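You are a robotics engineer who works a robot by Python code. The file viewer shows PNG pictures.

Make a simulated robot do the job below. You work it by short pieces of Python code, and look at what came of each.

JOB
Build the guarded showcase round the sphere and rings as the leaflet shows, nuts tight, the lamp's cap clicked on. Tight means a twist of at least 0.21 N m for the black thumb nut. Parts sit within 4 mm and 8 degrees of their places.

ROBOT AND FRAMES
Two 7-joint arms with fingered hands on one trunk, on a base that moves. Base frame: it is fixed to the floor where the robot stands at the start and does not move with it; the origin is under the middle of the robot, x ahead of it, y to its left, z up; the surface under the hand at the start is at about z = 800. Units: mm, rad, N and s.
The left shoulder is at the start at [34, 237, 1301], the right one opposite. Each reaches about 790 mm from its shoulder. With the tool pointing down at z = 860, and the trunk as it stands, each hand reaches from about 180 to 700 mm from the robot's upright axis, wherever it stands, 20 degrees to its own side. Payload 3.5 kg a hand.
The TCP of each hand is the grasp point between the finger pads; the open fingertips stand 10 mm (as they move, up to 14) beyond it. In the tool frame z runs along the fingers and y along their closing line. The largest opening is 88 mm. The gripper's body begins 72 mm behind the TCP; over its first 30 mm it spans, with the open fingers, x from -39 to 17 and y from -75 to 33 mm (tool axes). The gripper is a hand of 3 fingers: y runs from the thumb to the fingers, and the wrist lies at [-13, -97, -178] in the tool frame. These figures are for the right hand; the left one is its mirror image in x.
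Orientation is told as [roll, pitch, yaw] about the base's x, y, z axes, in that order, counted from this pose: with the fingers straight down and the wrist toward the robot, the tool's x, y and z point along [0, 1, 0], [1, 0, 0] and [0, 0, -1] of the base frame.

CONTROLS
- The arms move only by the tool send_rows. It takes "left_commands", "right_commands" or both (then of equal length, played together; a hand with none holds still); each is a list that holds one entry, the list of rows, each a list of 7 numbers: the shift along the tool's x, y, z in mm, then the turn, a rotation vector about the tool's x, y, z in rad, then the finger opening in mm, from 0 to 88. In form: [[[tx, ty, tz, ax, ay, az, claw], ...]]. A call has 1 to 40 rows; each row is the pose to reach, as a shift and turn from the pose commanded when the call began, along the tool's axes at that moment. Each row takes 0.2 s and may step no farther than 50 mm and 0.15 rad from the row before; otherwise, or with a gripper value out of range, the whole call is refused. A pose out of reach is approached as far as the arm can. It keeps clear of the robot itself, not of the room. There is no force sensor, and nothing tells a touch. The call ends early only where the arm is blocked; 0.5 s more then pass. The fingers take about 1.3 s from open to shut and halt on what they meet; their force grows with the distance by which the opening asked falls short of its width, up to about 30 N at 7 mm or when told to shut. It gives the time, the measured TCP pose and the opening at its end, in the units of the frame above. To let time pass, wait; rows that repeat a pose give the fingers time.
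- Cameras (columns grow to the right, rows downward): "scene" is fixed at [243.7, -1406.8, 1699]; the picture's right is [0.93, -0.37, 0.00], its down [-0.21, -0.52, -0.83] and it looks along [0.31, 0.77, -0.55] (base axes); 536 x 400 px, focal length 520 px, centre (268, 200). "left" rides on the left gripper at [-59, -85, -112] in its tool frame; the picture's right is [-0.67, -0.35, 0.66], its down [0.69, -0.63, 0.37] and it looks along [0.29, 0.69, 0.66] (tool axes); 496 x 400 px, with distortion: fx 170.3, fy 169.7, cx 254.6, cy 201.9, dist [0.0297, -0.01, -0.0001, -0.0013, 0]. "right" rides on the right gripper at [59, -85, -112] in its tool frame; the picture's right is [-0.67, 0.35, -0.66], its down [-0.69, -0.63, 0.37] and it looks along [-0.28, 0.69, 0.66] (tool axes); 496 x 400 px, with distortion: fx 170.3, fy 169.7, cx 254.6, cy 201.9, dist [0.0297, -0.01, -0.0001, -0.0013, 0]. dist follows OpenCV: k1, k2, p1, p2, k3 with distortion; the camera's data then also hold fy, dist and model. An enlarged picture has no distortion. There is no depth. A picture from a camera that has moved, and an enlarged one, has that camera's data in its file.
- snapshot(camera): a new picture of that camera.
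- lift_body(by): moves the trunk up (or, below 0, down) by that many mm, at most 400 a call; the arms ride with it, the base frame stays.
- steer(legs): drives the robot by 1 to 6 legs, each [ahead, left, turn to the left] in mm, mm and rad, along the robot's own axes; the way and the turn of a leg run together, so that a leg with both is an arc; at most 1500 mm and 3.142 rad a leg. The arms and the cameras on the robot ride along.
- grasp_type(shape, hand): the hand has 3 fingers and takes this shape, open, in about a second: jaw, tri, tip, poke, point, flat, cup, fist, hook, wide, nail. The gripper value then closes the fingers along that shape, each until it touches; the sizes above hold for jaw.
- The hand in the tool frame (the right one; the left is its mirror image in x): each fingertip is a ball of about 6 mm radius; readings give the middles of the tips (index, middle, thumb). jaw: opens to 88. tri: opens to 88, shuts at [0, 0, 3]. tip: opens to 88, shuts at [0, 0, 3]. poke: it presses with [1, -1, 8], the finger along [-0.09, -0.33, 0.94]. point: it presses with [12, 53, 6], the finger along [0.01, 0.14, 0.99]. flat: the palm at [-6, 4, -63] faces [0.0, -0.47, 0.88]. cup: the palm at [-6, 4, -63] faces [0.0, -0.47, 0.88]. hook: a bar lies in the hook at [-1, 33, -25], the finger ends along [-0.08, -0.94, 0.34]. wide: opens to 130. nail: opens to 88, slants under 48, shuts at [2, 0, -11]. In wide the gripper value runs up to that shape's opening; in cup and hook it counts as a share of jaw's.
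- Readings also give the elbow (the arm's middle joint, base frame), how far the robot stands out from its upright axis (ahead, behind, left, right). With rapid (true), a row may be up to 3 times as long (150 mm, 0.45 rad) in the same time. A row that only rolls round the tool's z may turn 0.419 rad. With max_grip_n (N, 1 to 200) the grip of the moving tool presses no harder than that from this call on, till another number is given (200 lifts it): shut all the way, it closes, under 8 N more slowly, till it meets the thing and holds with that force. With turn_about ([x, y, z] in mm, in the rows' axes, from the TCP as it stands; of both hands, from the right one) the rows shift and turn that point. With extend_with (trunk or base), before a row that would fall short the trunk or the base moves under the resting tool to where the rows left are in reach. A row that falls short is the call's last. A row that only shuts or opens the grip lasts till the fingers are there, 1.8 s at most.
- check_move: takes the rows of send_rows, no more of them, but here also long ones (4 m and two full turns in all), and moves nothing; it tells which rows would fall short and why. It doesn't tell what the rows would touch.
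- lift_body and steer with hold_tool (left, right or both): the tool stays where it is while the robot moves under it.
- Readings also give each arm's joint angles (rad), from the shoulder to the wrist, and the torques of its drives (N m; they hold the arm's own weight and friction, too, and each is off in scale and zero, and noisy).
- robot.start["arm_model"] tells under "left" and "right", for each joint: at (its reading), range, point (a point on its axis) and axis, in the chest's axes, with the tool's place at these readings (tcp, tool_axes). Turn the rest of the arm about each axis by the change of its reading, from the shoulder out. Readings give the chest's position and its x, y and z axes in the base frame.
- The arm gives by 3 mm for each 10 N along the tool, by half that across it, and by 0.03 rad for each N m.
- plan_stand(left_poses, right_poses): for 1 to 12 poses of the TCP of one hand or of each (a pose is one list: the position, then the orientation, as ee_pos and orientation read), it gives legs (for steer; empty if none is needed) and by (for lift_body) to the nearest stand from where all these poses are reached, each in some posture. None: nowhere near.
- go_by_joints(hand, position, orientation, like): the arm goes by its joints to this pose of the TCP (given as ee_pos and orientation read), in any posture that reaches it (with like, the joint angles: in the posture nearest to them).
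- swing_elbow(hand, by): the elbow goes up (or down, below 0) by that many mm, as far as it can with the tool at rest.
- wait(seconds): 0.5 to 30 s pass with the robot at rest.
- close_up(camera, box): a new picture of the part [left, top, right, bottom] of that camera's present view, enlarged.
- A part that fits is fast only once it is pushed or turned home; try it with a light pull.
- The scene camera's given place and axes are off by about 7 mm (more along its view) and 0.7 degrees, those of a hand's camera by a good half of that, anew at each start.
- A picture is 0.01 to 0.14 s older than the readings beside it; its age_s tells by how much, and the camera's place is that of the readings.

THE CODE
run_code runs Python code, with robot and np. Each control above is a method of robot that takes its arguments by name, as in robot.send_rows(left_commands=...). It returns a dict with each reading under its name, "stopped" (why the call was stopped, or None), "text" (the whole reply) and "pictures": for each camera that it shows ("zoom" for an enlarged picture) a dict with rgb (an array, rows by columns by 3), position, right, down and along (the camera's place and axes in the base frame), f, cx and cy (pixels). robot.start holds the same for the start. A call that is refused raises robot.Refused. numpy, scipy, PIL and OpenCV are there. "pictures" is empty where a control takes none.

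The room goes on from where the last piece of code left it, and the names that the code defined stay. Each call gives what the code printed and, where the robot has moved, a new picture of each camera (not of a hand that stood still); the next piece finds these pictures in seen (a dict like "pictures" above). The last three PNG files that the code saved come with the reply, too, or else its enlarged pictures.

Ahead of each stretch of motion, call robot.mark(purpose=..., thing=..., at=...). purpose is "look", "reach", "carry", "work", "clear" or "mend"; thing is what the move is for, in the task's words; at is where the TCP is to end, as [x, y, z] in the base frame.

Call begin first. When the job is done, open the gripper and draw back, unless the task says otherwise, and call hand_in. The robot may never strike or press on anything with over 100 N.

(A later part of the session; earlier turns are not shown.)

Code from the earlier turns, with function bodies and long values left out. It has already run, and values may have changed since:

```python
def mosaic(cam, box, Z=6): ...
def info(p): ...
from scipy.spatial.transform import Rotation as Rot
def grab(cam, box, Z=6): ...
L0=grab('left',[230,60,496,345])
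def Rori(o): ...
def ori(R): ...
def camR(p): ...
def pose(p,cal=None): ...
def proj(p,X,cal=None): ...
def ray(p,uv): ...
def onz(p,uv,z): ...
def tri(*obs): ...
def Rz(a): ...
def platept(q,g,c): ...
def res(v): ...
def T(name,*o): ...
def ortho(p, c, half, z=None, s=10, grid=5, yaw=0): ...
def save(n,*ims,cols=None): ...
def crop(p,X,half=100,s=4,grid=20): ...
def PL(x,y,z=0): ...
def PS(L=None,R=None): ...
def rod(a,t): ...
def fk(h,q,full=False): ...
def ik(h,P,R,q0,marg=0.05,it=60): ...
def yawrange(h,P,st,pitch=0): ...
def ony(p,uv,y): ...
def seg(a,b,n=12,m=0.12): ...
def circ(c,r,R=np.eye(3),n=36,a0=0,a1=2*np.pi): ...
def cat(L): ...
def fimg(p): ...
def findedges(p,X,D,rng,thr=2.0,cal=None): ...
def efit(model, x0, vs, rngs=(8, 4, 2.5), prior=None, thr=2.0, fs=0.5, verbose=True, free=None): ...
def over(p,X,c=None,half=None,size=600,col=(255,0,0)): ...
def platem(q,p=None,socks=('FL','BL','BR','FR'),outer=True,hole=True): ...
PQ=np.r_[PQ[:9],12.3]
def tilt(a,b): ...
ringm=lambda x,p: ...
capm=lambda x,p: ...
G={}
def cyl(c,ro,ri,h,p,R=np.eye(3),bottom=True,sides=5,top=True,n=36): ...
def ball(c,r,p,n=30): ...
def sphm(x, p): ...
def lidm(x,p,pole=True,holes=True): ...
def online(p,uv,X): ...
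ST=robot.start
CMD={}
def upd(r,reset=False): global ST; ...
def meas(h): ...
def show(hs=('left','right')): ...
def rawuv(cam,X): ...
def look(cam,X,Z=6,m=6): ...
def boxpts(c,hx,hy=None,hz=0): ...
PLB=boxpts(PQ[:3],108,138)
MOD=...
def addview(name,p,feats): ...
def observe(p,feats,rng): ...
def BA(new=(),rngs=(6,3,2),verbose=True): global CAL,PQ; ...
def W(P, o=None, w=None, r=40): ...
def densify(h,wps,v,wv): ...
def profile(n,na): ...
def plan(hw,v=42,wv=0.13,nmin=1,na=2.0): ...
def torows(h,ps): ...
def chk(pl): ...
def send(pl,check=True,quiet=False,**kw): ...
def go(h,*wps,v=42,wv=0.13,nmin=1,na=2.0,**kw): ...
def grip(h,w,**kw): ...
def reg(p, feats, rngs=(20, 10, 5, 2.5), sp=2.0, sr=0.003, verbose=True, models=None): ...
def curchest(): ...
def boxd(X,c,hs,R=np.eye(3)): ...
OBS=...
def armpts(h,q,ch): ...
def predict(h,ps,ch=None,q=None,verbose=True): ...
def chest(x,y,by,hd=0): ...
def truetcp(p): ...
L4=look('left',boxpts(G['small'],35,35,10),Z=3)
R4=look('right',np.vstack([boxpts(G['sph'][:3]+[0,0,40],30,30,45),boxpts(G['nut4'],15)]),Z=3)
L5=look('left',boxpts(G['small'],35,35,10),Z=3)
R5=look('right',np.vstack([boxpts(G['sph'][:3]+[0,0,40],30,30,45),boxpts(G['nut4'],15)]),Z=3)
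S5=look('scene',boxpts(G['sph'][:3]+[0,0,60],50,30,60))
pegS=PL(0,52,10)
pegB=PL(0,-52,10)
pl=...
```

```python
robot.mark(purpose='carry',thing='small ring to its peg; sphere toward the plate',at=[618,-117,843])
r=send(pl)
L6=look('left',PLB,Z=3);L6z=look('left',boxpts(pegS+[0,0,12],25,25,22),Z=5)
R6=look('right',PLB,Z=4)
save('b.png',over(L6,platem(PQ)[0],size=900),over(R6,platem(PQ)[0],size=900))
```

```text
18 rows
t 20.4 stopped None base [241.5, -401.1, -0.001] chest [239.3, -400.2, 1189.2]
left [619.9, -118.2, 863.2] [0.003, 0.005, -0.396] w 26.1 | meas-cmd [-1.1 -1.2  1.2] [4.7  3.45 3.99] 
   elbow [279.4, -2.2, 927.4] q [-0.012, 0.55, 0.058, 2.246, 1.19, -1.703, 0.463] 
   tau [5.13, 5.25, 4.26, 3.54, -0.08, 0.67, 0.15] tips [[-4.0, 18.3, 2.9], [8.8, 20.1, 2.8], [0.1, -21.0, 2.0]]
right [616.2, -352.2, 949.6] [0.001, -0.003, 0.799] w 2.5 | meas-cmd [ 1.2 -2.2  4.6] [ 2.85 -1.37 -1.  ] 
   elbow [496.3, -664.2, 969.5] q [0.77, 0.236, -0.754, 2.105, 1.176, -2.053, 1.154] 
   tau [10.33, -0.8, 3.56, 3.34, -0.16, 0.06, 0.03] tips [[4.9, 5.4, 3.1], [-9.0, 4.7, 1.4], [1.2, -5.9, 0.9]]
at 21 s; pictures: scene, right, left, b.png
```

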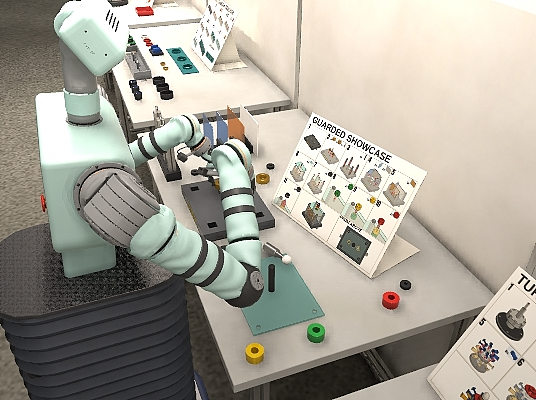

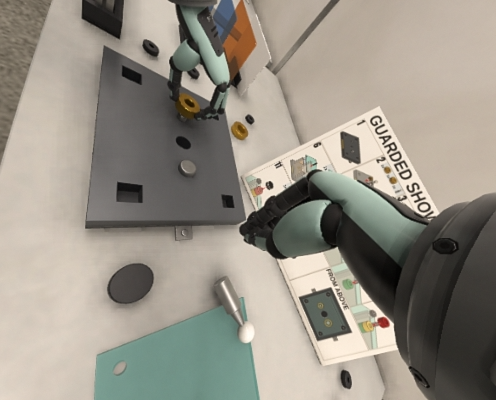

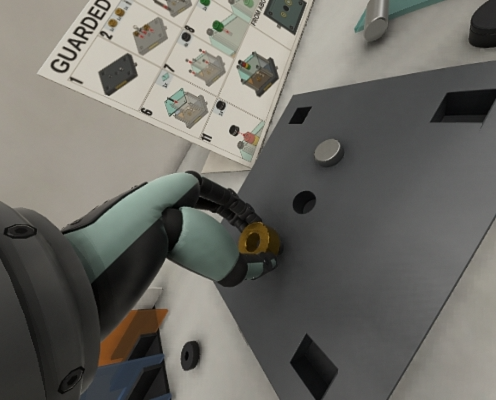

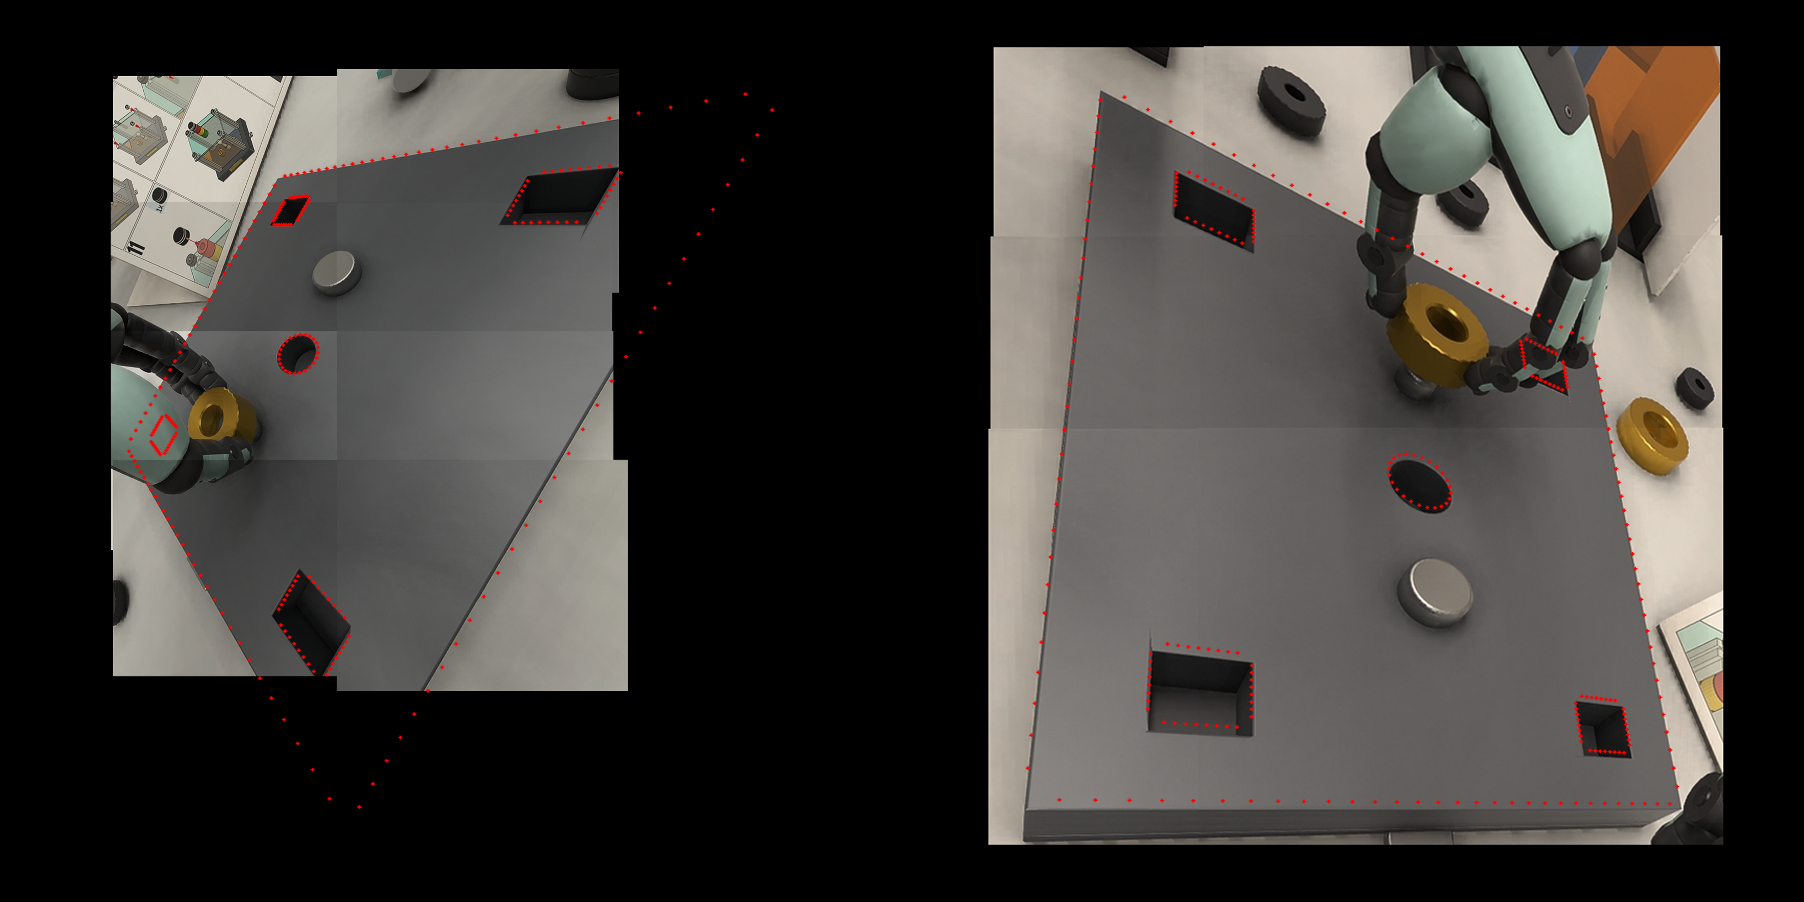

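```python
reg(L6,['plate'],sp=2,sr=0.003);reg(R6,['plate'],sp=2,sr=0.003)
R6b=look('right',np.vstack([boxpts([690,-420,812],60,60,15)]),Z=4);R6b['dp']=R6['dp'].copy()
S6=look('scene',np.vstack([boxpts([690,-420,812],70,70,15),boxpts(G['lid'],90,120)]))
L6z['dp']=L6['dp'].copy()
save('a.png',over(R6b,lidm(G['lid'],R6b)[0],c=[690,-420,812],half=260,size=900),over(S6,lidm(G['lid'],S6)[0],size=900))
save('b.png',crop(L6z,pegS+[0,0,20],200,2,40),crop(R6,pegS+[0,0,20],100,4))
```

```text
reg left [-0.68 -0.49  0.01 -2.33  1.63 -0.71] n 189 in1px 0.92 med 0.10
reg right [-0.52  2.42 -0.22  1.17 -1.23 -1.33] n 238 in1px 0.92 med 0.18
at 21 s; pictures: a.png, b.png
```

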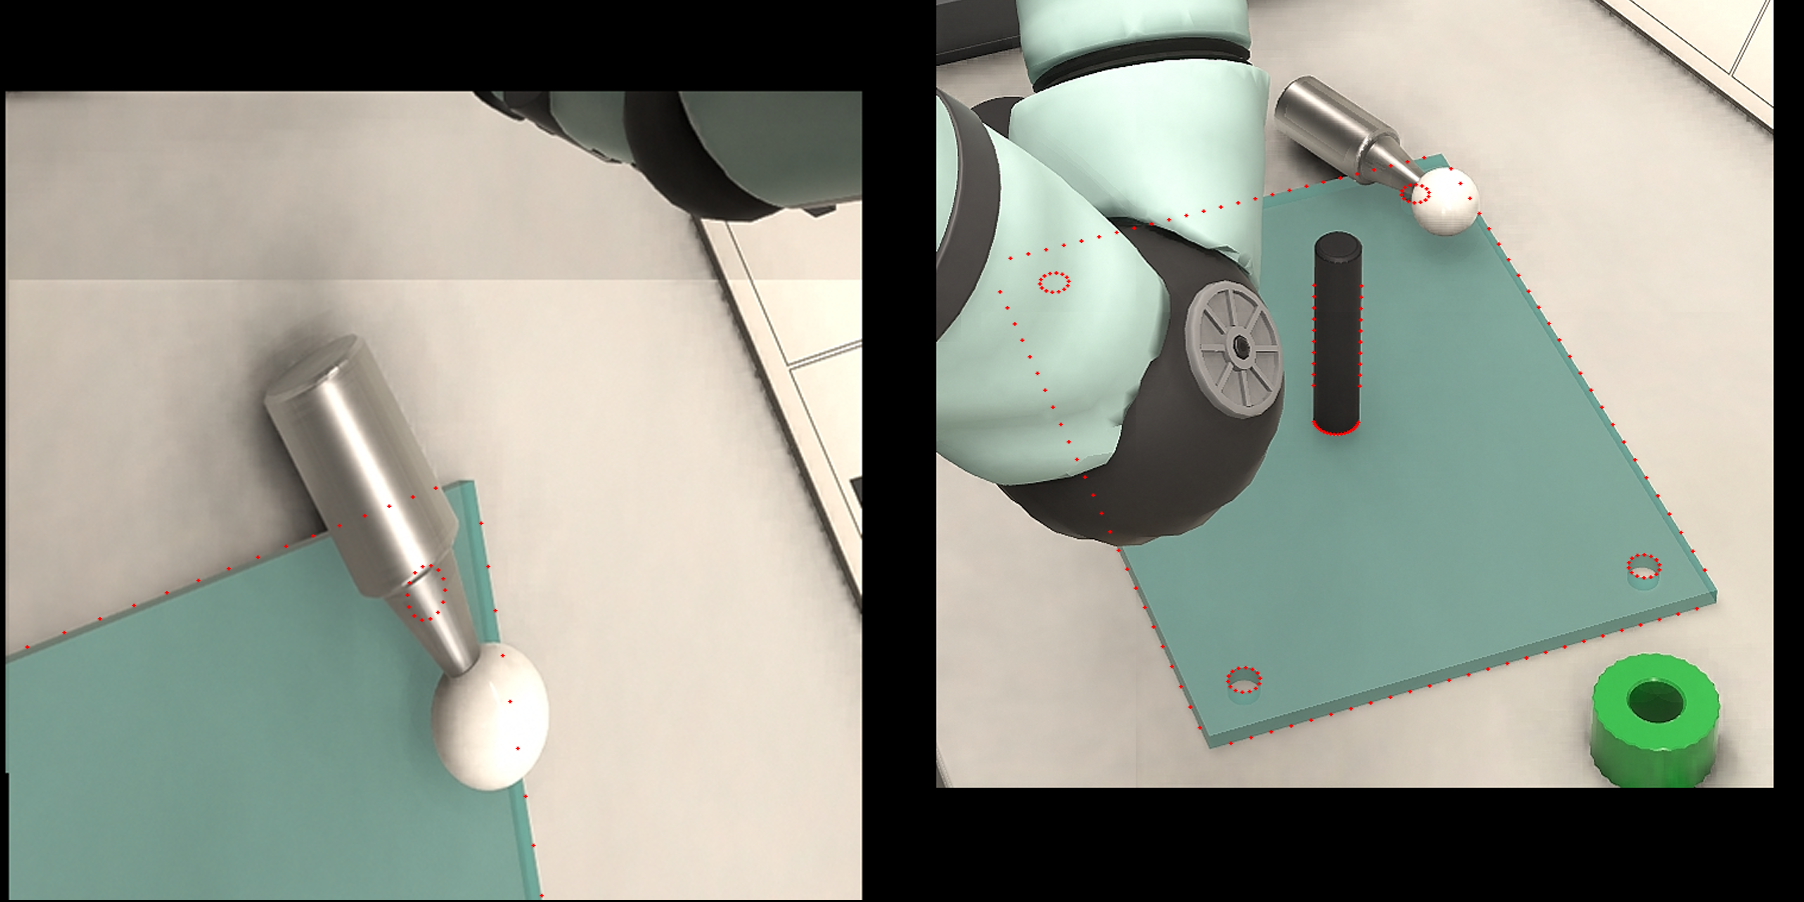

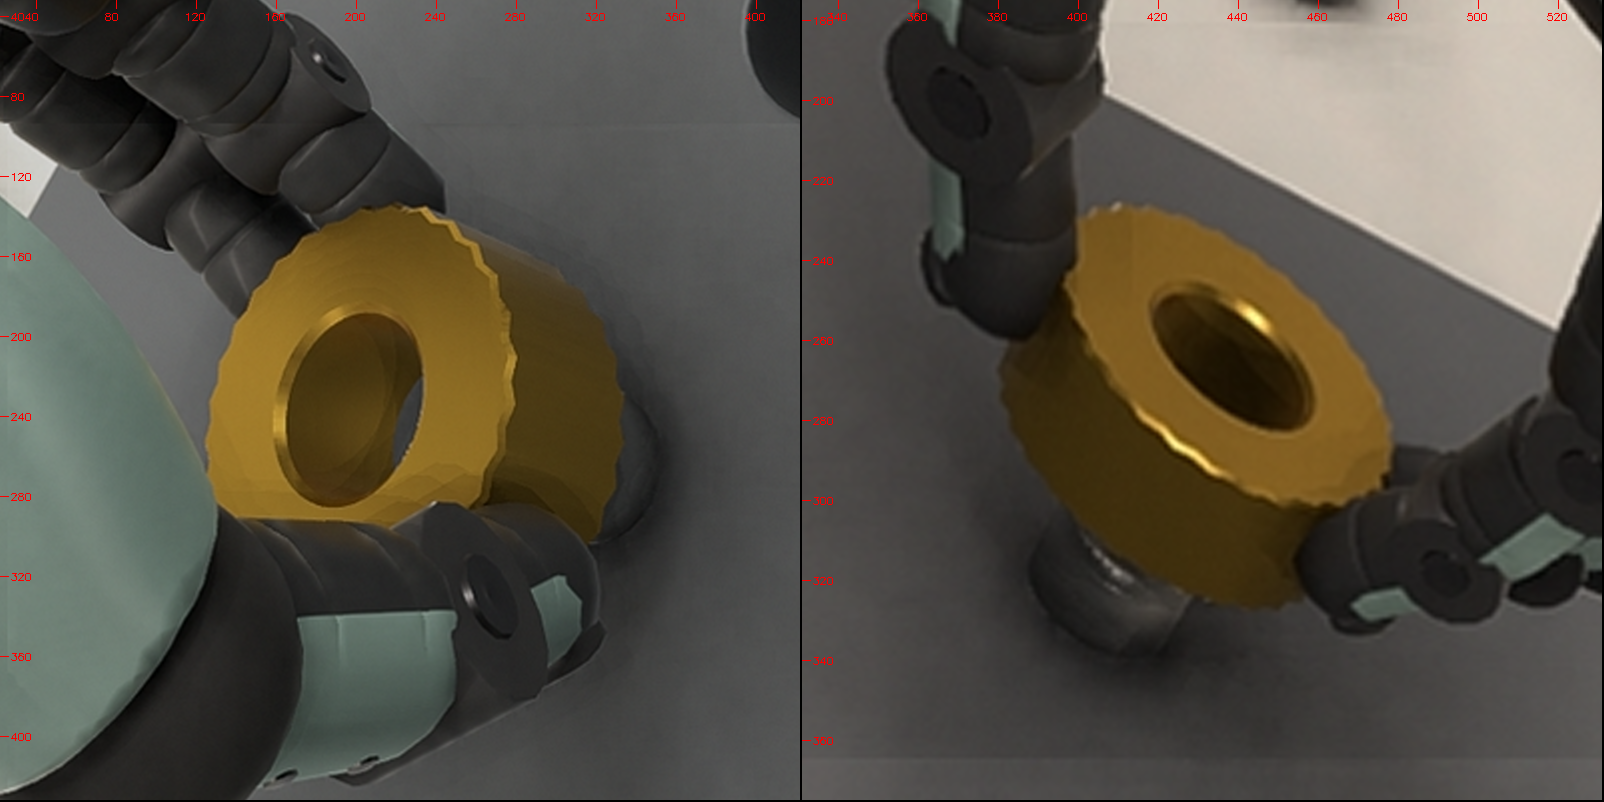

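```python
def heldring(ro,ri,h,bottom=True,sides=5):
    return lambda x,p: cyl(x[:3],ro,ri,h,p,tilt(x[3],x[4]),bottom=bottom,sides=sides)
def intool(x,p):
    P,R=truetcp(p); return R.T@(np.array(x[:3])-P), R.T@tilt(x[3],x[4])[:,2]
m=heldring(17.7,8.0,15)
P,R=truetcp(L6z);print(P,ori(R))
x=efit(m,[*(P+[-1,0,2]),0,0],[L6z,R6],prior=[3,3,3,.1,.1],rngs=(20,10,5,2.5))
print(intool(x,L6z))
L5['dp']=np.zeros(6);P,R=truetcp(L5)
x5=efit(m,[*(P+[-1,0,2]),0,0],[L5],prior=[3,3,3,.1,.1],rngs=(12,6,3,2));print(intool(x5,L5))
save('a.png',over(L6z,m(x,L6z)[0]),over(R6,m(x,R6)[0]),over(L5,m(x5,L5)[0]))
def sphh(x,p,R=None):
    R=Rot.from_rotvec([x[3],x[4],0]).as_matrix() if R is None else R
    b=np.array(x[:3]);return cat([cyl(b+R[:,2]*44,11.9,0,43.5,p,R,top=False,sides=12),ball(b+R[:,2]*80.8,12.3,p)])
print(tri((R6b,proj(R6b,[690,-420,812])+(np.array([490,716])-450)*520/900),(S6,(proj(S6,lidm(G['lid'],S6)[0]).min(0)+proj(S6,lidm(G['lid'],S6)[0]).max(0))/2+(np.array([1446-902,201])-450)*(2*((np.ptp(proj(S6,lidm(G['lid'],S6)[0]),axis=0)).max()/2*1.25+8))/900)))
```

```text
[ 619.05 -119.02  862.99] [ 0.    0.01 -0.4 ]
fit [ 618.6313 -114.599   864.3676   -0.0034    0.0189] inl [(61, 88), (66, 88)] in1px 0.74 med 0.48
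(array([ 3.91, -2.1 , -1.37]), array([ 0.01,  0.01, -1.  ]))
fit [902.5113 -40.7773 816.5199  -0.0071  -0.0092] inl [(61, 88)] in1px 0.84 med 0.37
(array([ 2.2 , -2.42, -3.21]), array([ 0.  , -0.01, -1.  ]))
(array([ 683.18, -469.6 ,  819.61]), array([0.3, 0.3]))
at 21 s; pictures: a.png
```

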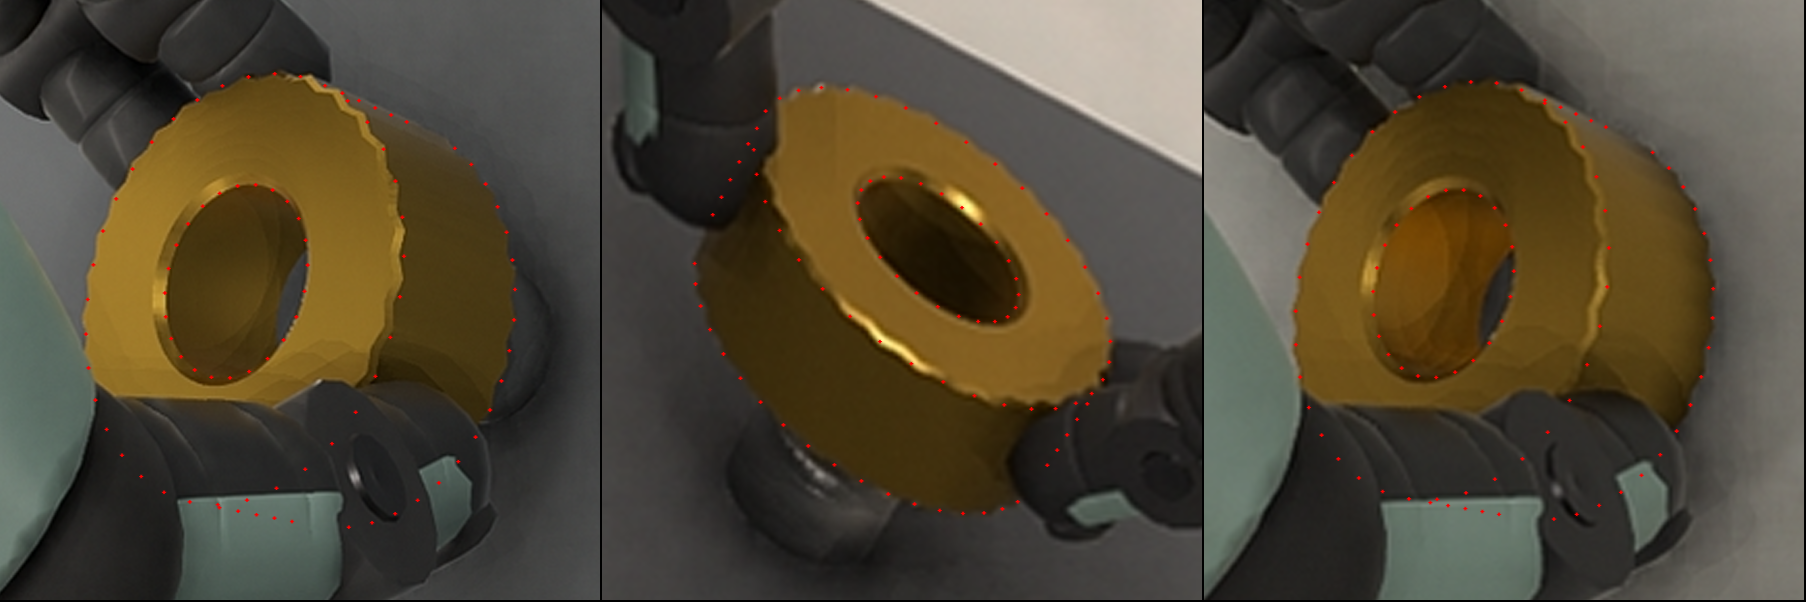

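```python
robot.mark(purpose='carry',thing='small ring onto its peg',at=[619,-120,844])
c=CMD['left'][0].copy();d=np.r_[pegS[:2]-x[:2],0]
go('left',W(c+d+[0,0,-6],r=3),W(c+d+[0,0,-18.5]),v=7)
def both(target,half=25,hz=22,Zl=5,Zr=5,pl=True):
    out=[]
    for cam,Z in (('left',Zl),('right',Zr)):
        z=look(cam,boxpts(target,half,half,hz),Z=Z)
        if pl:
            p=look(cam,PLB,Z=2.5);reg(p,['plate']);z['dp']=p['dp'].copy();z['wide']=p
        out.append(z)
    return out
Lz=look('left',boxpts(pegS+[0,0,2],25,25,15),Z=5);Lw=look('left',PLB,Z=2.5);reg(Lw,['plate']);Lz['dp']=Lw['dp']
Rz_=look('right',boxpts(pegS+[0,0,2],25,25,15),Z=6);Rz_['dp']=R6['dp'];print(Rz_['position'],R6['position'])
x2=efit(m,[*pegS[:2],846,0,0],[Lz,Rz_],prior=[3,3,3,.1,.1],rngs=(20,10,5,2.5));print(intool(x2,Lz),truetcp(Lz)[0])
save('a.png',over(Lz,m(x2,Lz)[0]),over(Rz_,m(x2,Rz_)[0]))
```

```text
5 rows
t 22.6 stopped None base [241.5, -401.1, -0.001] chest [239.4, -400.4, 1189.2]
left [618.6, -120.1, 845.3] [0.003, 0.003, -0.396] w 26.2 | meas-cmd [-1.48 -1.17  1.8 ] [3.93 1.6  4.  ] 
   elbow [272.0, -8.6, 928.1] q [-0.037, 0.524, 0.042, 2.218, 1.138, -1.642, 0.405] 
   tau [3.98, 5.07, 4.39, 4.02, -0.08, 0.05, 0.1] tips [[-4.0, 18.3, 2.9], [8.8, 20.1, 2.8], [1.1, -21.4, 1.6]]
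reg left [ 0.16  0.63  0.12 -1.85  0.59  0.1 ] n 185 in1px 0.95 med 0.11
[ 514.8 -372.  1060.8] [ 513.3 -373.8 1061.1]
fit [ 616.5202 -115.7986  849.1555   -0.0532    0.0496] inl [(53, 88), (20, 88)] in1px 0.49 med 1.01
(array([ 2.74, -3.5 , -3.82]), array([ 0.07,  0.02, -1.  ])) [ 618.69 -119.67  845.32]
at 23 s; pictures: scene, left, a.png
```

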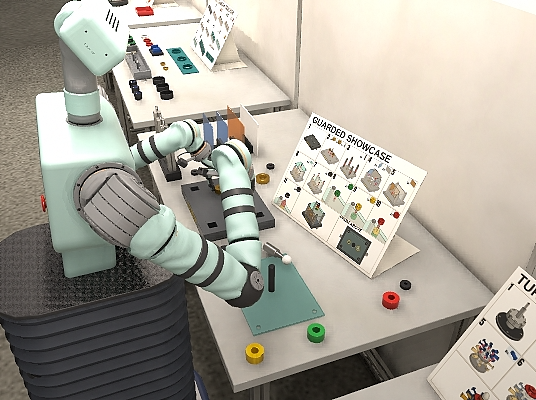

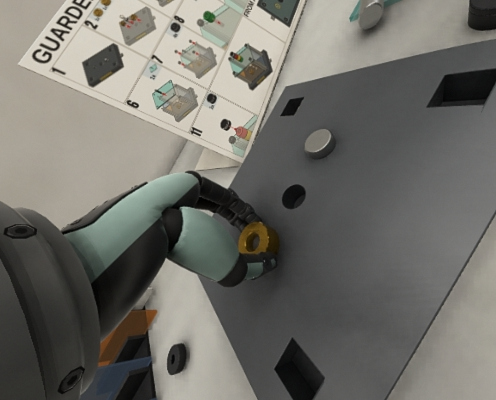

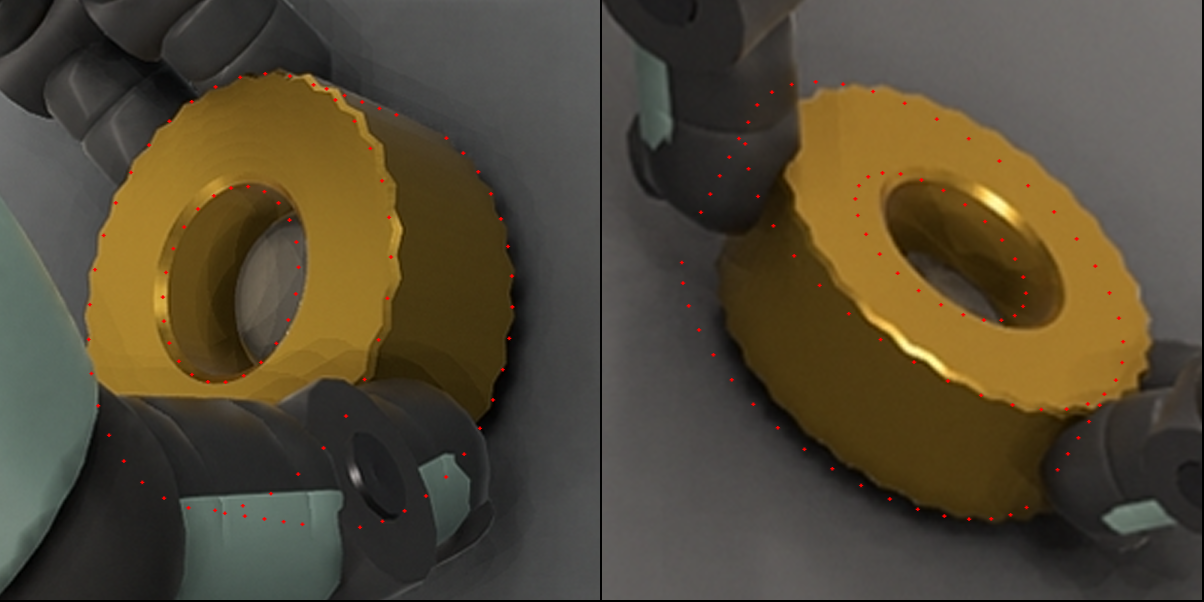

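```python
c=CMD['left'][0].copy();Rc_=CMD['left'][1]
robot.mark(purpose='clear',thing='small ring',at=[619,-120,870])
send({'left':[(c+[0,0,-1.5],Rc_,0),(c+[0,0,-1.5],Rc_,50)]},quiet=True)
robot.mark(purpose='reach',thing='big ring',at=[779,-58,813])
b=G['big'][:3];Rg=Rori([0,0,-0.7]);tg=np.r_[b[:2],812]-Rg@[1.5,0,0]+[1,1,-1]
pl=plan({'left':[W(c+[0,0,40],-0.42,54,25),W([tg[0],tg[1],880],-0.7,64,30),W(tg+[0,0,1],-0.7,64)]},v=34)
predict('left',pl['left']);send(pl)
L7=look('left',np.vstack([boxpts(b,35,35,10)]),Z=3)
mb=heldring(22.6,13.1,15)
L7['dp']=np.zeros(6);x=efit(mb,[*b[:2],815,0,0],[L7],prior=[3,3,1,0,0],rngs=(14,7,3));print(intool(x,L7))
save('a.png',over(L7,mb(x,L7)[0],half=190))
```

```text
left end elbow [428.6  -13.21 964.61] q [ 0.49  0.56  0.06  1.3   1.4  -1.51 -0.34] bad [] 
   near: {'table': (59, 9, 'palm'), 'plate': (52, 9, 'palm'), 'rackposts': (10, 6, 'F'), 'panelsB': (69, 9, 'F'), 'panelsO': (53, 9, 'W')}
10 rows
t 26.5 stopped None base [241.5, -401.1, -0.001] chest [240.4, -399.3, 1190.0]
left [776.8, -56.7, 815.5] [-0.004, 0.0, -0.698] w 65.0 | meas-cmd [-2.64  1.28  3.5 ] [-3.06  2.57  2.  ] 
   elbow [424.5, -14.0, 961.5] q [0.471, 0.559, 0.08, 1.347, 1.407, -1.545, -0.304] 
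   tau [12.1, 6.58, 3.79, 4.37, 0.02, 0.44, 0.17] tips [[-5.6, 36.8, 3.8], [9.0, 36.8, 3.5], [0.0, -38.2, 3.3]]
fit [780.9393 -57.6238 815.3635   0.       0.    ] inl [(69, 88)] in1px 0.68 med 0.44
(array([1.95, 3.76, 0.13]), array([-0.,  0., -1.]))
at 27 s; pictures: scene, left, a.png
```

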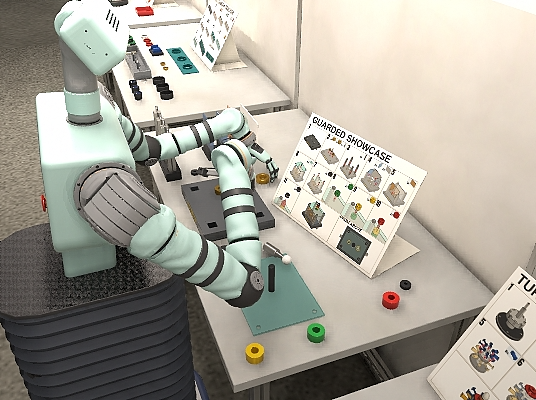

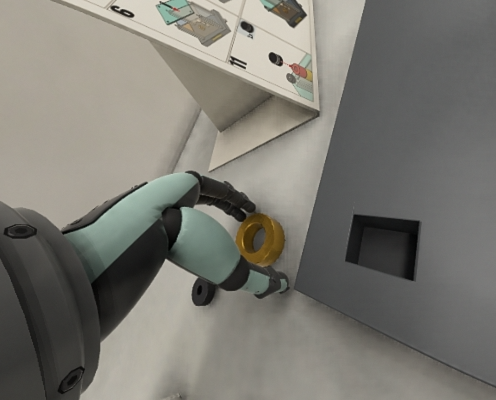

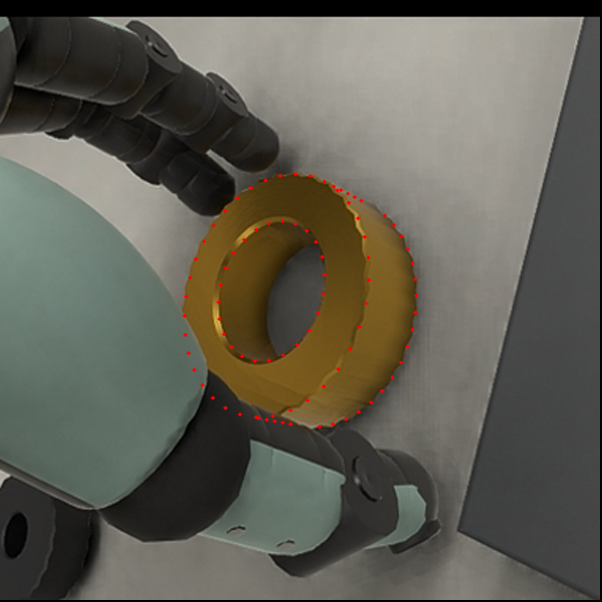

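```python
def predict(h,ps,ch=None,q=None,verbose=True,ret=False):
    ch=ch or curchest();c,Rc=ch;q=np.array(ST[h+'_joint angles'] if q is None else q);best={};els=[];bad=[];col=999
    for i,(P,R,w) in enumerate(ps):
        q,ok=ik(h,Rc.T@(P-c),Rc.T@R,q,marg=0.02)
        if not ok: bad.append(i)
        X,rr,e=armpts(h,q,ch);els.append(e)
        for k,o in OBS.items():
            d=boxd(X,*o)-rr;j=d.argmin()
            if k not in best or d[j]<best[k][0]: best[k]=(round(float(d[j])),i,'U' if j<7 else 'E' if j<9 else 'F' if j<16 else 'W' if j<20 else 'cam' if j==20 else 'palm')
        # own column (top plate ~255 below chest) and chest
        bx=np.array([c[0]-0,c[1],0]);d=boxd(X[4:16],[c[0]-20,c[1],c[2]-255-300],[180,160,300])-rr[4:16];col=min(col,d.min())
    if verbose: print(h,'end elbow',els[-1],'q',q,'bad',bad,'column %.0f'%col,'\n   near:',{k:v for k,v in best.items() if v[0]<60})
    return (q,best,bad,col) if ret else q
def safe(pl,lim=20,**kw):
    for h,ps in pl.items():
        q,best,bad,col=predict(h,ps,ret=True)
        if min(v[0] for v in best.values())<lim: raise RuntimeError('too near')
    return send(pl,**kw)
c,Rc_,_=CMD['left'];c2=c+Rc_@[0.5,4.8,3.2]
r=send({'left':[(c2,Rc_,58),(c2,Rc_,0)]},max_grip_n=20)
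for yw in (-0.7,-0.4,-0.2):
    pl=plan({'left':[W(c2+[0,0,62],-0.65,0,30),W([619,-222,885],yw,0,20),W([619,-222,860],yw)]},v=30)
    predict('left',pl['left'])
L8=look('left',np.vstack([boxpts(b,35,35,10)]),Z=3);L8['dp']=np.zeros(6)
x=efit(mb,[*x[:3],0,0],[L8],prior=[3,3,1,0.03,0.03],rngs=(14,7,3));print(intool(x,L8))
save('a.png',over(L8,mb(x,L8)[0],half=190))
```

```text
2 rows
t 28.8 stopped None base [241.5, -401.1, -0.001] chest [240.3, -399.3, 1190.0]
left [781.1, -61.3, 810.7] [-0.004, 0.003, -0.696] w 35.3 | meas-cmd [-2.34 -0.61  1.9 ] [-1.14  4.87  4.01] 
   elbow [428.9, -15.4, 964.2] q [0.483, 0.548, 0.073, 1.325, 1.389, -1.529, -0.316] 
   tau [14.07, 6.35, 4.0, 3.76, 0.15, 0.53, 0.19] tips [[-4.8, 22.9, 2.8], [10.5, 23.2, 2.9], [0.3, -28.3, 2.3]]
left end elbow [321.52 -31.7  915.31] q [ 0.13  0.46 -0.19  2.23  1.18 -1.76  0.39] bad [] column 110 
   near: {'rackposts': (18, 2, 'F'), 'panelsO': (57, 0, 'W')}
left end elbow [310.8  -49.15 906.54] q [ 0.1   0.4  -0.24  2.29  0.93 -1.81  0.7 ] bad [] column 86 
   near: {'rackposts': (18, 1, 'F'), 'panelsO': (57, 0, 'W')}
left end elbow [307.65 -64.1  900.86] q [ 0.09  0.35 -0.29  2.31  0.78 -1.88  0.9 ] bad [] column 69 
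   near: {'rackposts': (18, 1, 'F'), 'panelsO': (57, 0, 'W')}
fit [780.2676 -57.1397 815.5081  -0.0377   0.0042] inl [(60, 88)] in1px 0.83 med 0.52
(array([ 2.64, -3.32, -4.81]), array([ 0.03, -0.02, -1.  ]))
at 29 s; pictures: scene, left, a.png
```

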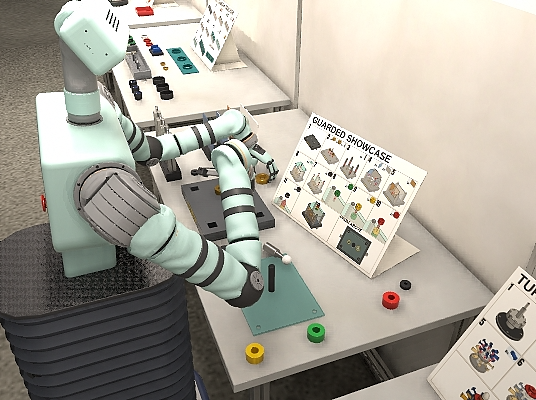

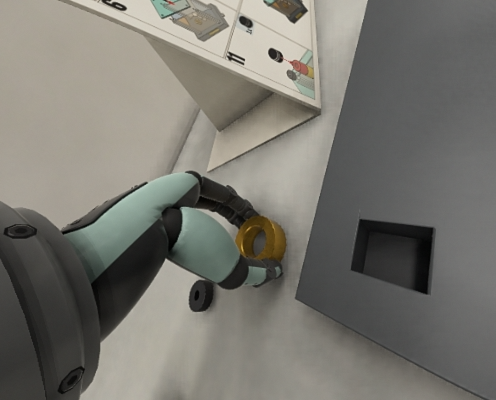

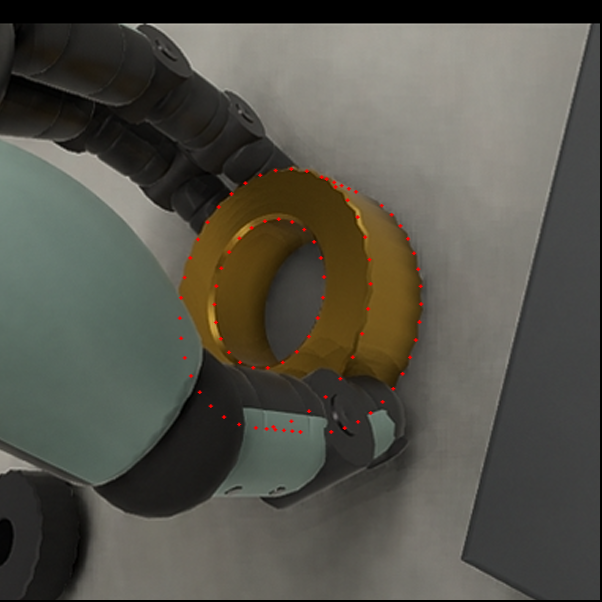

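```python
robot.mark(purpose='carry',thing='big ring onto its peg',at=[617,-225,841])
Rg=Rori([0,0,-0.55]);tg=np.r_[pegB[:2],857]-Rg@[3,-2.5,0]+[1.5,1,0]
pl=plan({'left':[W(c2+[0,-6,58],-0.55,0,25),W([tg[0],tg[1],878],-0.55,0,18),W(tg,-0.55)]},v=28)
safe(pl,15)
Lz,Rz_=both(pegB+[0,0,12],30,18,4,6)
P,R=truetcp(Lz)
x=efit(mb,[*(P+R@[3,-2.5,-4.5]),0,0],[Lz,Rz_],prior=[3,3,3,.1,.1],rngs=(20,10,5,2.5));print(intool(x,Lz),P,pegB)
save('a.png',over(Lz,mb(x,Lz)[0]),over(Rz_,mb(x,Rz_)[0]))
```

```text
left end elbow [311.93 -44.09 908.68] q [ 0.1   0.42 -0.21  2.26  1.04 -1.77  0.53] bad [] column 94 
   near: {'rackposts': (22, 1, 'F'), 'panelsO': (58, 0, 'W')}
12 rows
t 32.4 stopped None base [241.5, -401.1, -0.001] chest [239.4, -399.6, 1191.2]
left [618.6, -225.7, 860.9] [0.0, 0.007, -0.554] w 34.1 | meas-cmd [ 0.91 -2.33  3.9 ] [ 3.67  5.96 -4.  ] 
   elbow [313.9, -44.6, 909.9] q [0.11, 0.419, -0.213, 2.276, 1.059, -1.801, 0.553] 
   tau [6.91, 2.8, 3.48, 3.93, -0.01, 0.74, 0.12] tips [[-4.8, 22.9, 2.8], [8.9, 22.8, 2.7], [1.8, -28.1, 2.0]]
reg left [-0.92 -0.46 -0.4  -0.01 -2.88  0.67] n 171 in1px 0.92 med 0.22
reg right [-2.23  0.26 -0.99  1.8  -0.35 -0.93] n 206 in1px 0.95 med 0.20
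fit [ 616.1625 -222.2779  863.9156   -0.0151    0.0112] inl [(50, 88), (59, 88)] in1px 0.72 med 0.64
(array([ 2.28, -3.58, -3.1 ]), array([ 0.02, -0.  , -1.  ])) [ 618.   -226.09  860.79] [ 615.63 -220.51  839.99]
at 32 s; pictures: scene, left, a.png
```

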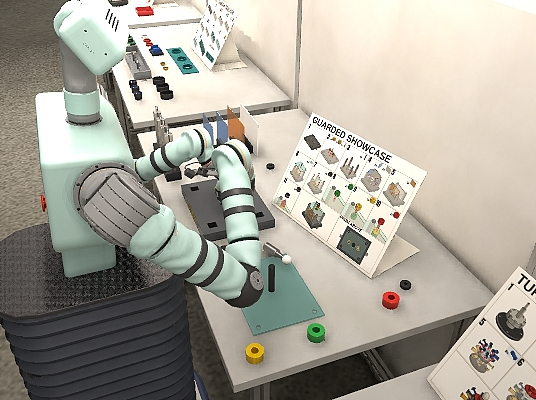

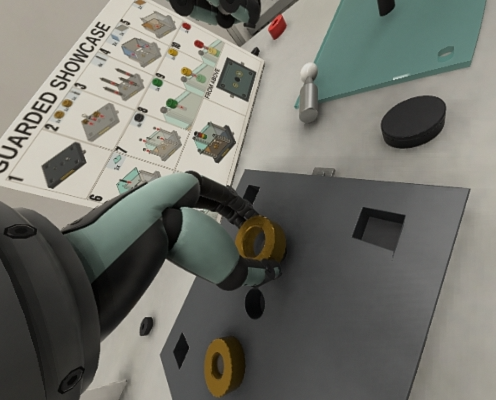

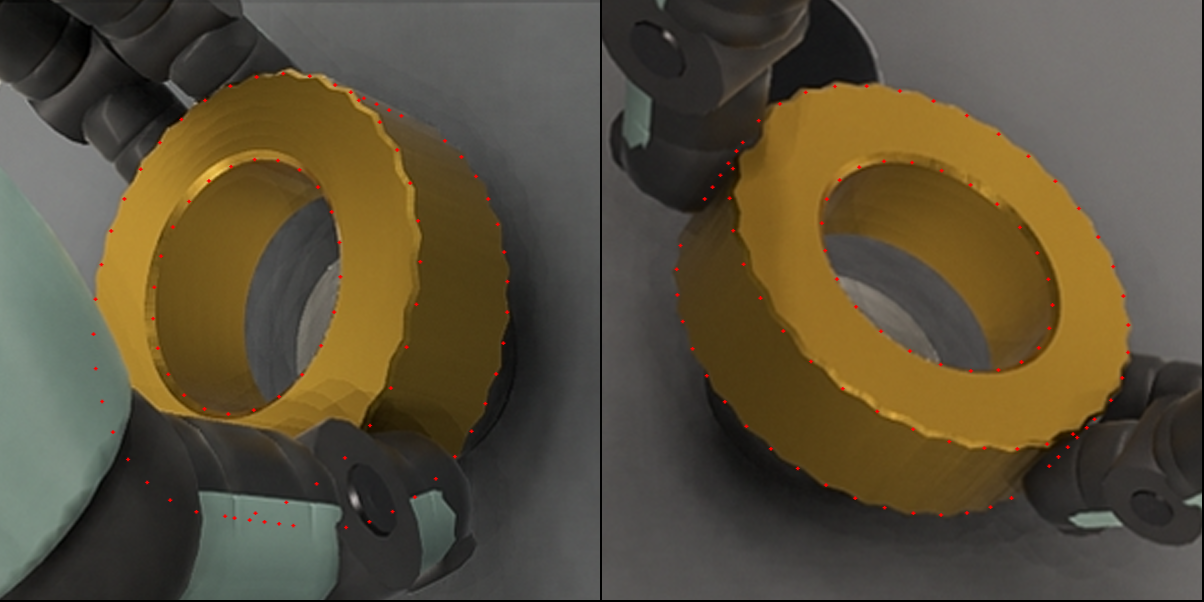

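```python
c=CMD['left'][0].copy();d=np.r_[pegB[:2]-x[:2],0]
go('left',W(c+d+[0,0,-6],r=3),W(c+d+[0,0,-19]),v=7)
Lz,Rz_=both(pegB+[0,0,0],30,18,4,6)
P,R=truetcp(Lz)
x=efit(mb,[*(P+R@[2.3,-3.5,-3.1]),0,0],[Lz,Rz_],prior=[3,3,3,.1,.1],rngs=(20,10,5,2.5));print(intool(x,Lz),P,pegB)
save('a.png',over(Lz,mb(x,Lz)[0]),over(Rz_,mb(x,Rz_)[0]))
```

```text
5 rows
t 33.6 stopped None base [241.5, -401.2, -0.001] chest [240.7, -400.7, 1190.2]
left [616.7, -223.0, 841.7] [-0.001, 0.003, -0.552] w 33.9 | meas-cmd [-0.45 -1.4   3.7 ] [ 0.72  3.08 -2.  ] 
   elbow [303.0, -45.7, 909.2] q [0.07, 0.419, -0.222, 2.238, 1.004, -1.705, 0.478] 
   tau [3.89, 3.61, 3.15, 3.89, -0.08, -0.51, 0.14] tips [[-4.8, 22.9, 2.8], [8.7, 22.8, 3.2], [1.5, -27.2, 1.9]]
reg left [ 0.02 -1.02 -1.13 -0.25  0.54 -0.14] n 165 in1px 0.96 med 0.19
reg right [-1.87  0.86 -1.12  1.9   0.8  -1.21] n 206 in1px 0.92 med 0.21
fit [ 615.4461 -220.3568  845.0883   -0.0025   -0.0056] inl [(49, 88), (60, 88)] in1px 0.69 med 0.62
(array([ 2.51, -2.99, -4.57]), array([-0.  , -0.01, -1.  ])) [ 616.66 -224.06  840.52] [ 615.63 -220.51  839.99]
at 34 s; pictures: scene, left, a.png
```

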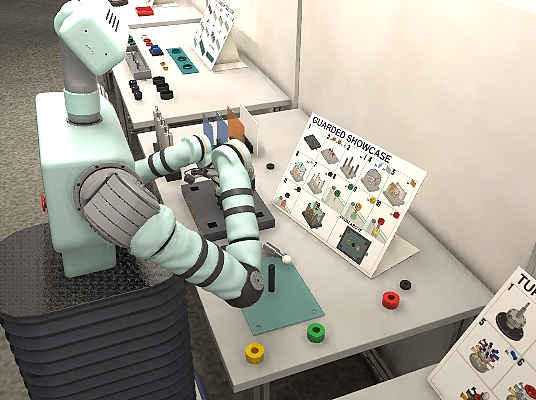

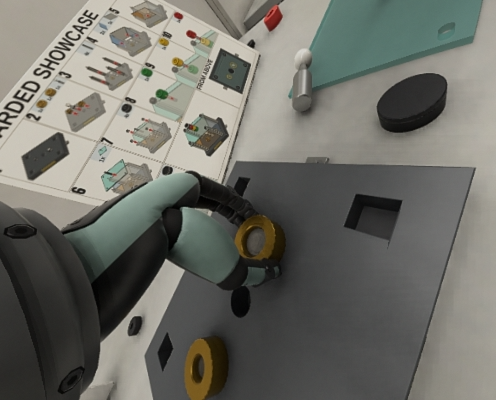

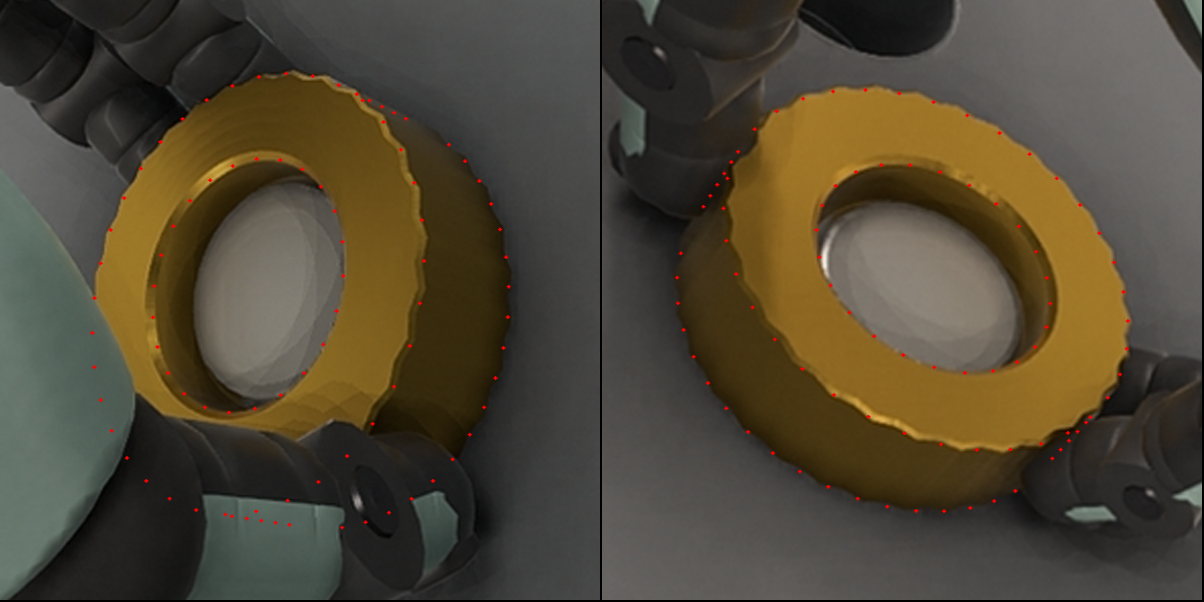

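```python
Ls=look('left',boxpts([670,-435,815],40,55,15),Z=6);Ls['dp']=Lz['dp']
Rs=look('right',boxpts([670,-435,815],40,55,15),Z=5);Rs['dp']=Rz_['dp']
def frame(a):
    a=np.array(a,float)/np.linalg.norm(a);e=np.cross([0,0,1.] if abs(a[2])<0.9 else [1.,0,0],a);e/=np.linalg.norm(e);return np.array([e,np.cross(a,e),a]).T
def sphl(x,p): # foot centre, ball centre
    b=np.array(x[:3]);a=np.array(x[3:6])-b;R=frame(a)
    return cat([cyl(b+R[:,2]*43,11.9,0,42,p,R,top=False,bottom=False,sides=14),ball(x[3:6],12.3,p)])
bc=np.array([683.2,-469.6,819.6])
f0=tri((R6b,proj(R6b,[690,-420,812])+(np.array([313,368])-450)*520/900),(Ls,proj(Ls,[655,-395,812])));print(f0)
f0=onz(R6b,proj(R6b,[690,-420,812])+(np.array([313,368])-450)*520/900,812);print(f0,np.linalg.norm(f0-bc))
xs=efit(sphl,[*f0,*bc],[Ls,Rs,S6],prior=[3,3,3,2,2,2],rngs=(12,6,3))
ax=xs[3:]-xs[:3];print(ax,np.linalg.norm(ax));ax/=np.linalg.norm(ax);foot=xs[3:]-80.8*ax;print(foot,ax)
save('a.png',*[over(p,sphl(xs,p)[0]) for p in (Ls,Rs,S6)])
```

```text
(array([ 655.98, -394.51,  812.65]), array([1.27, 1.27]))
[ 657.77 -394.21  812.  ] 79.92555958484182
fit [ 655.6328 -394.7448  816.5803  682.97   -469.3247  819.5334] inl [(50, 58), (55, 58), (57, 58)] in1px 0.85 med 0.36
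[ 27.34 -74.58   2.95] 79.48714903928469
[ 655.18 -393.51  816.53] [ 0.34 -0.94  0.04]
at 34 s; pictures: a.png
```

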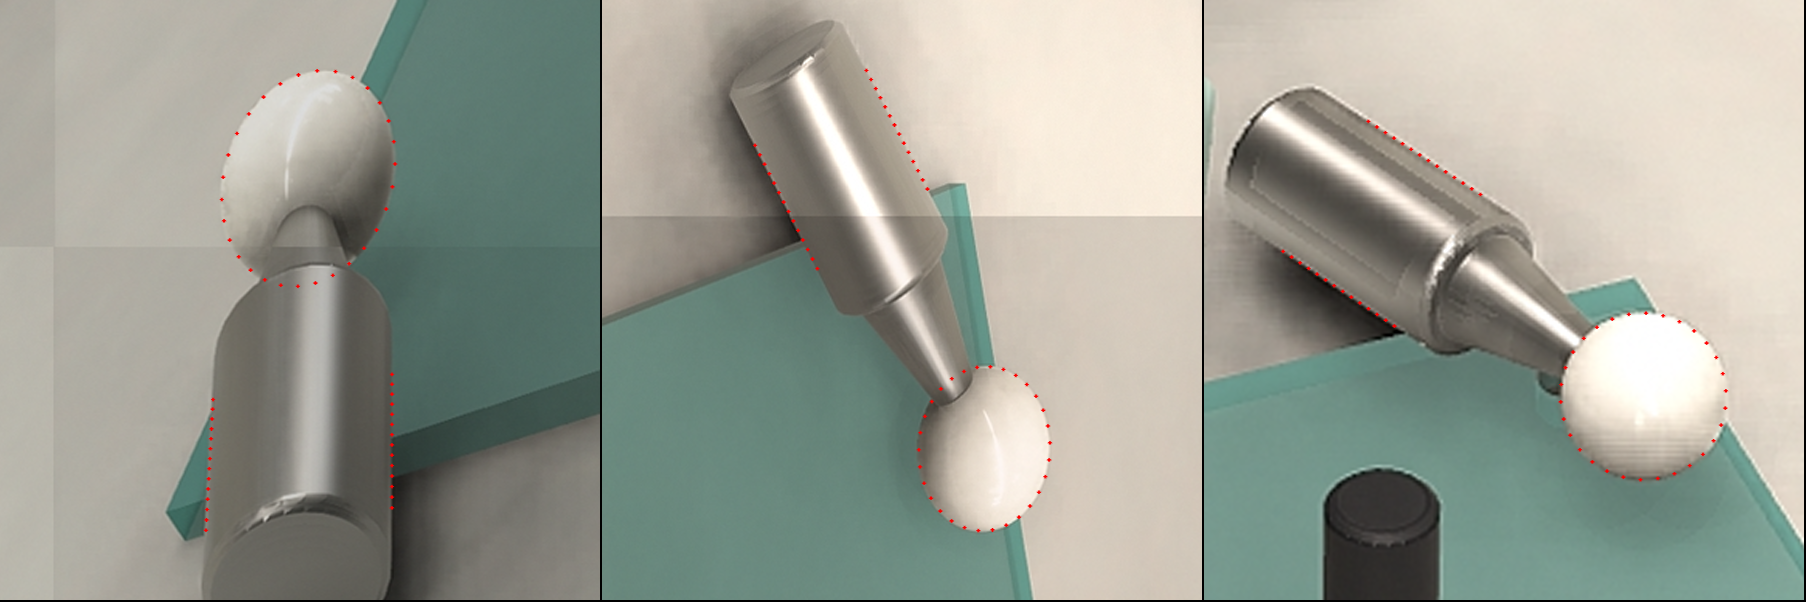

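```python
Rw=grab('right',[60,0,330,200],3);Rw['dp']=Rz_['dp']
Sw=grab('scene',[150,100,300,240],6)
def toolgrid(h):
    P,R=meas(h);m=1 if h=='right' else -1
    return P+np.array([[59*m,-85,-112],[-13*m,-97,-178],[-13*m,-46,-110],[0,0,0],[-6*m,4,-63]])@R.T
save('a.png',over(Rw,toolgrid('left'),c=toolgrid('left')[4],half=420,size=900),over(Sw,np.vstack([toolgrid('left'),toolgrid('right')]),size=900,half=400))
save('b.png',*[ortho(L0,PL(0,0,-d),18,s=12) for d in (0,16,20)],*[ortho(L0,PL(-70,100,-d),18,s=12) for d in (20,24)])
```

```text
at 34 s; pictures: a.png
```

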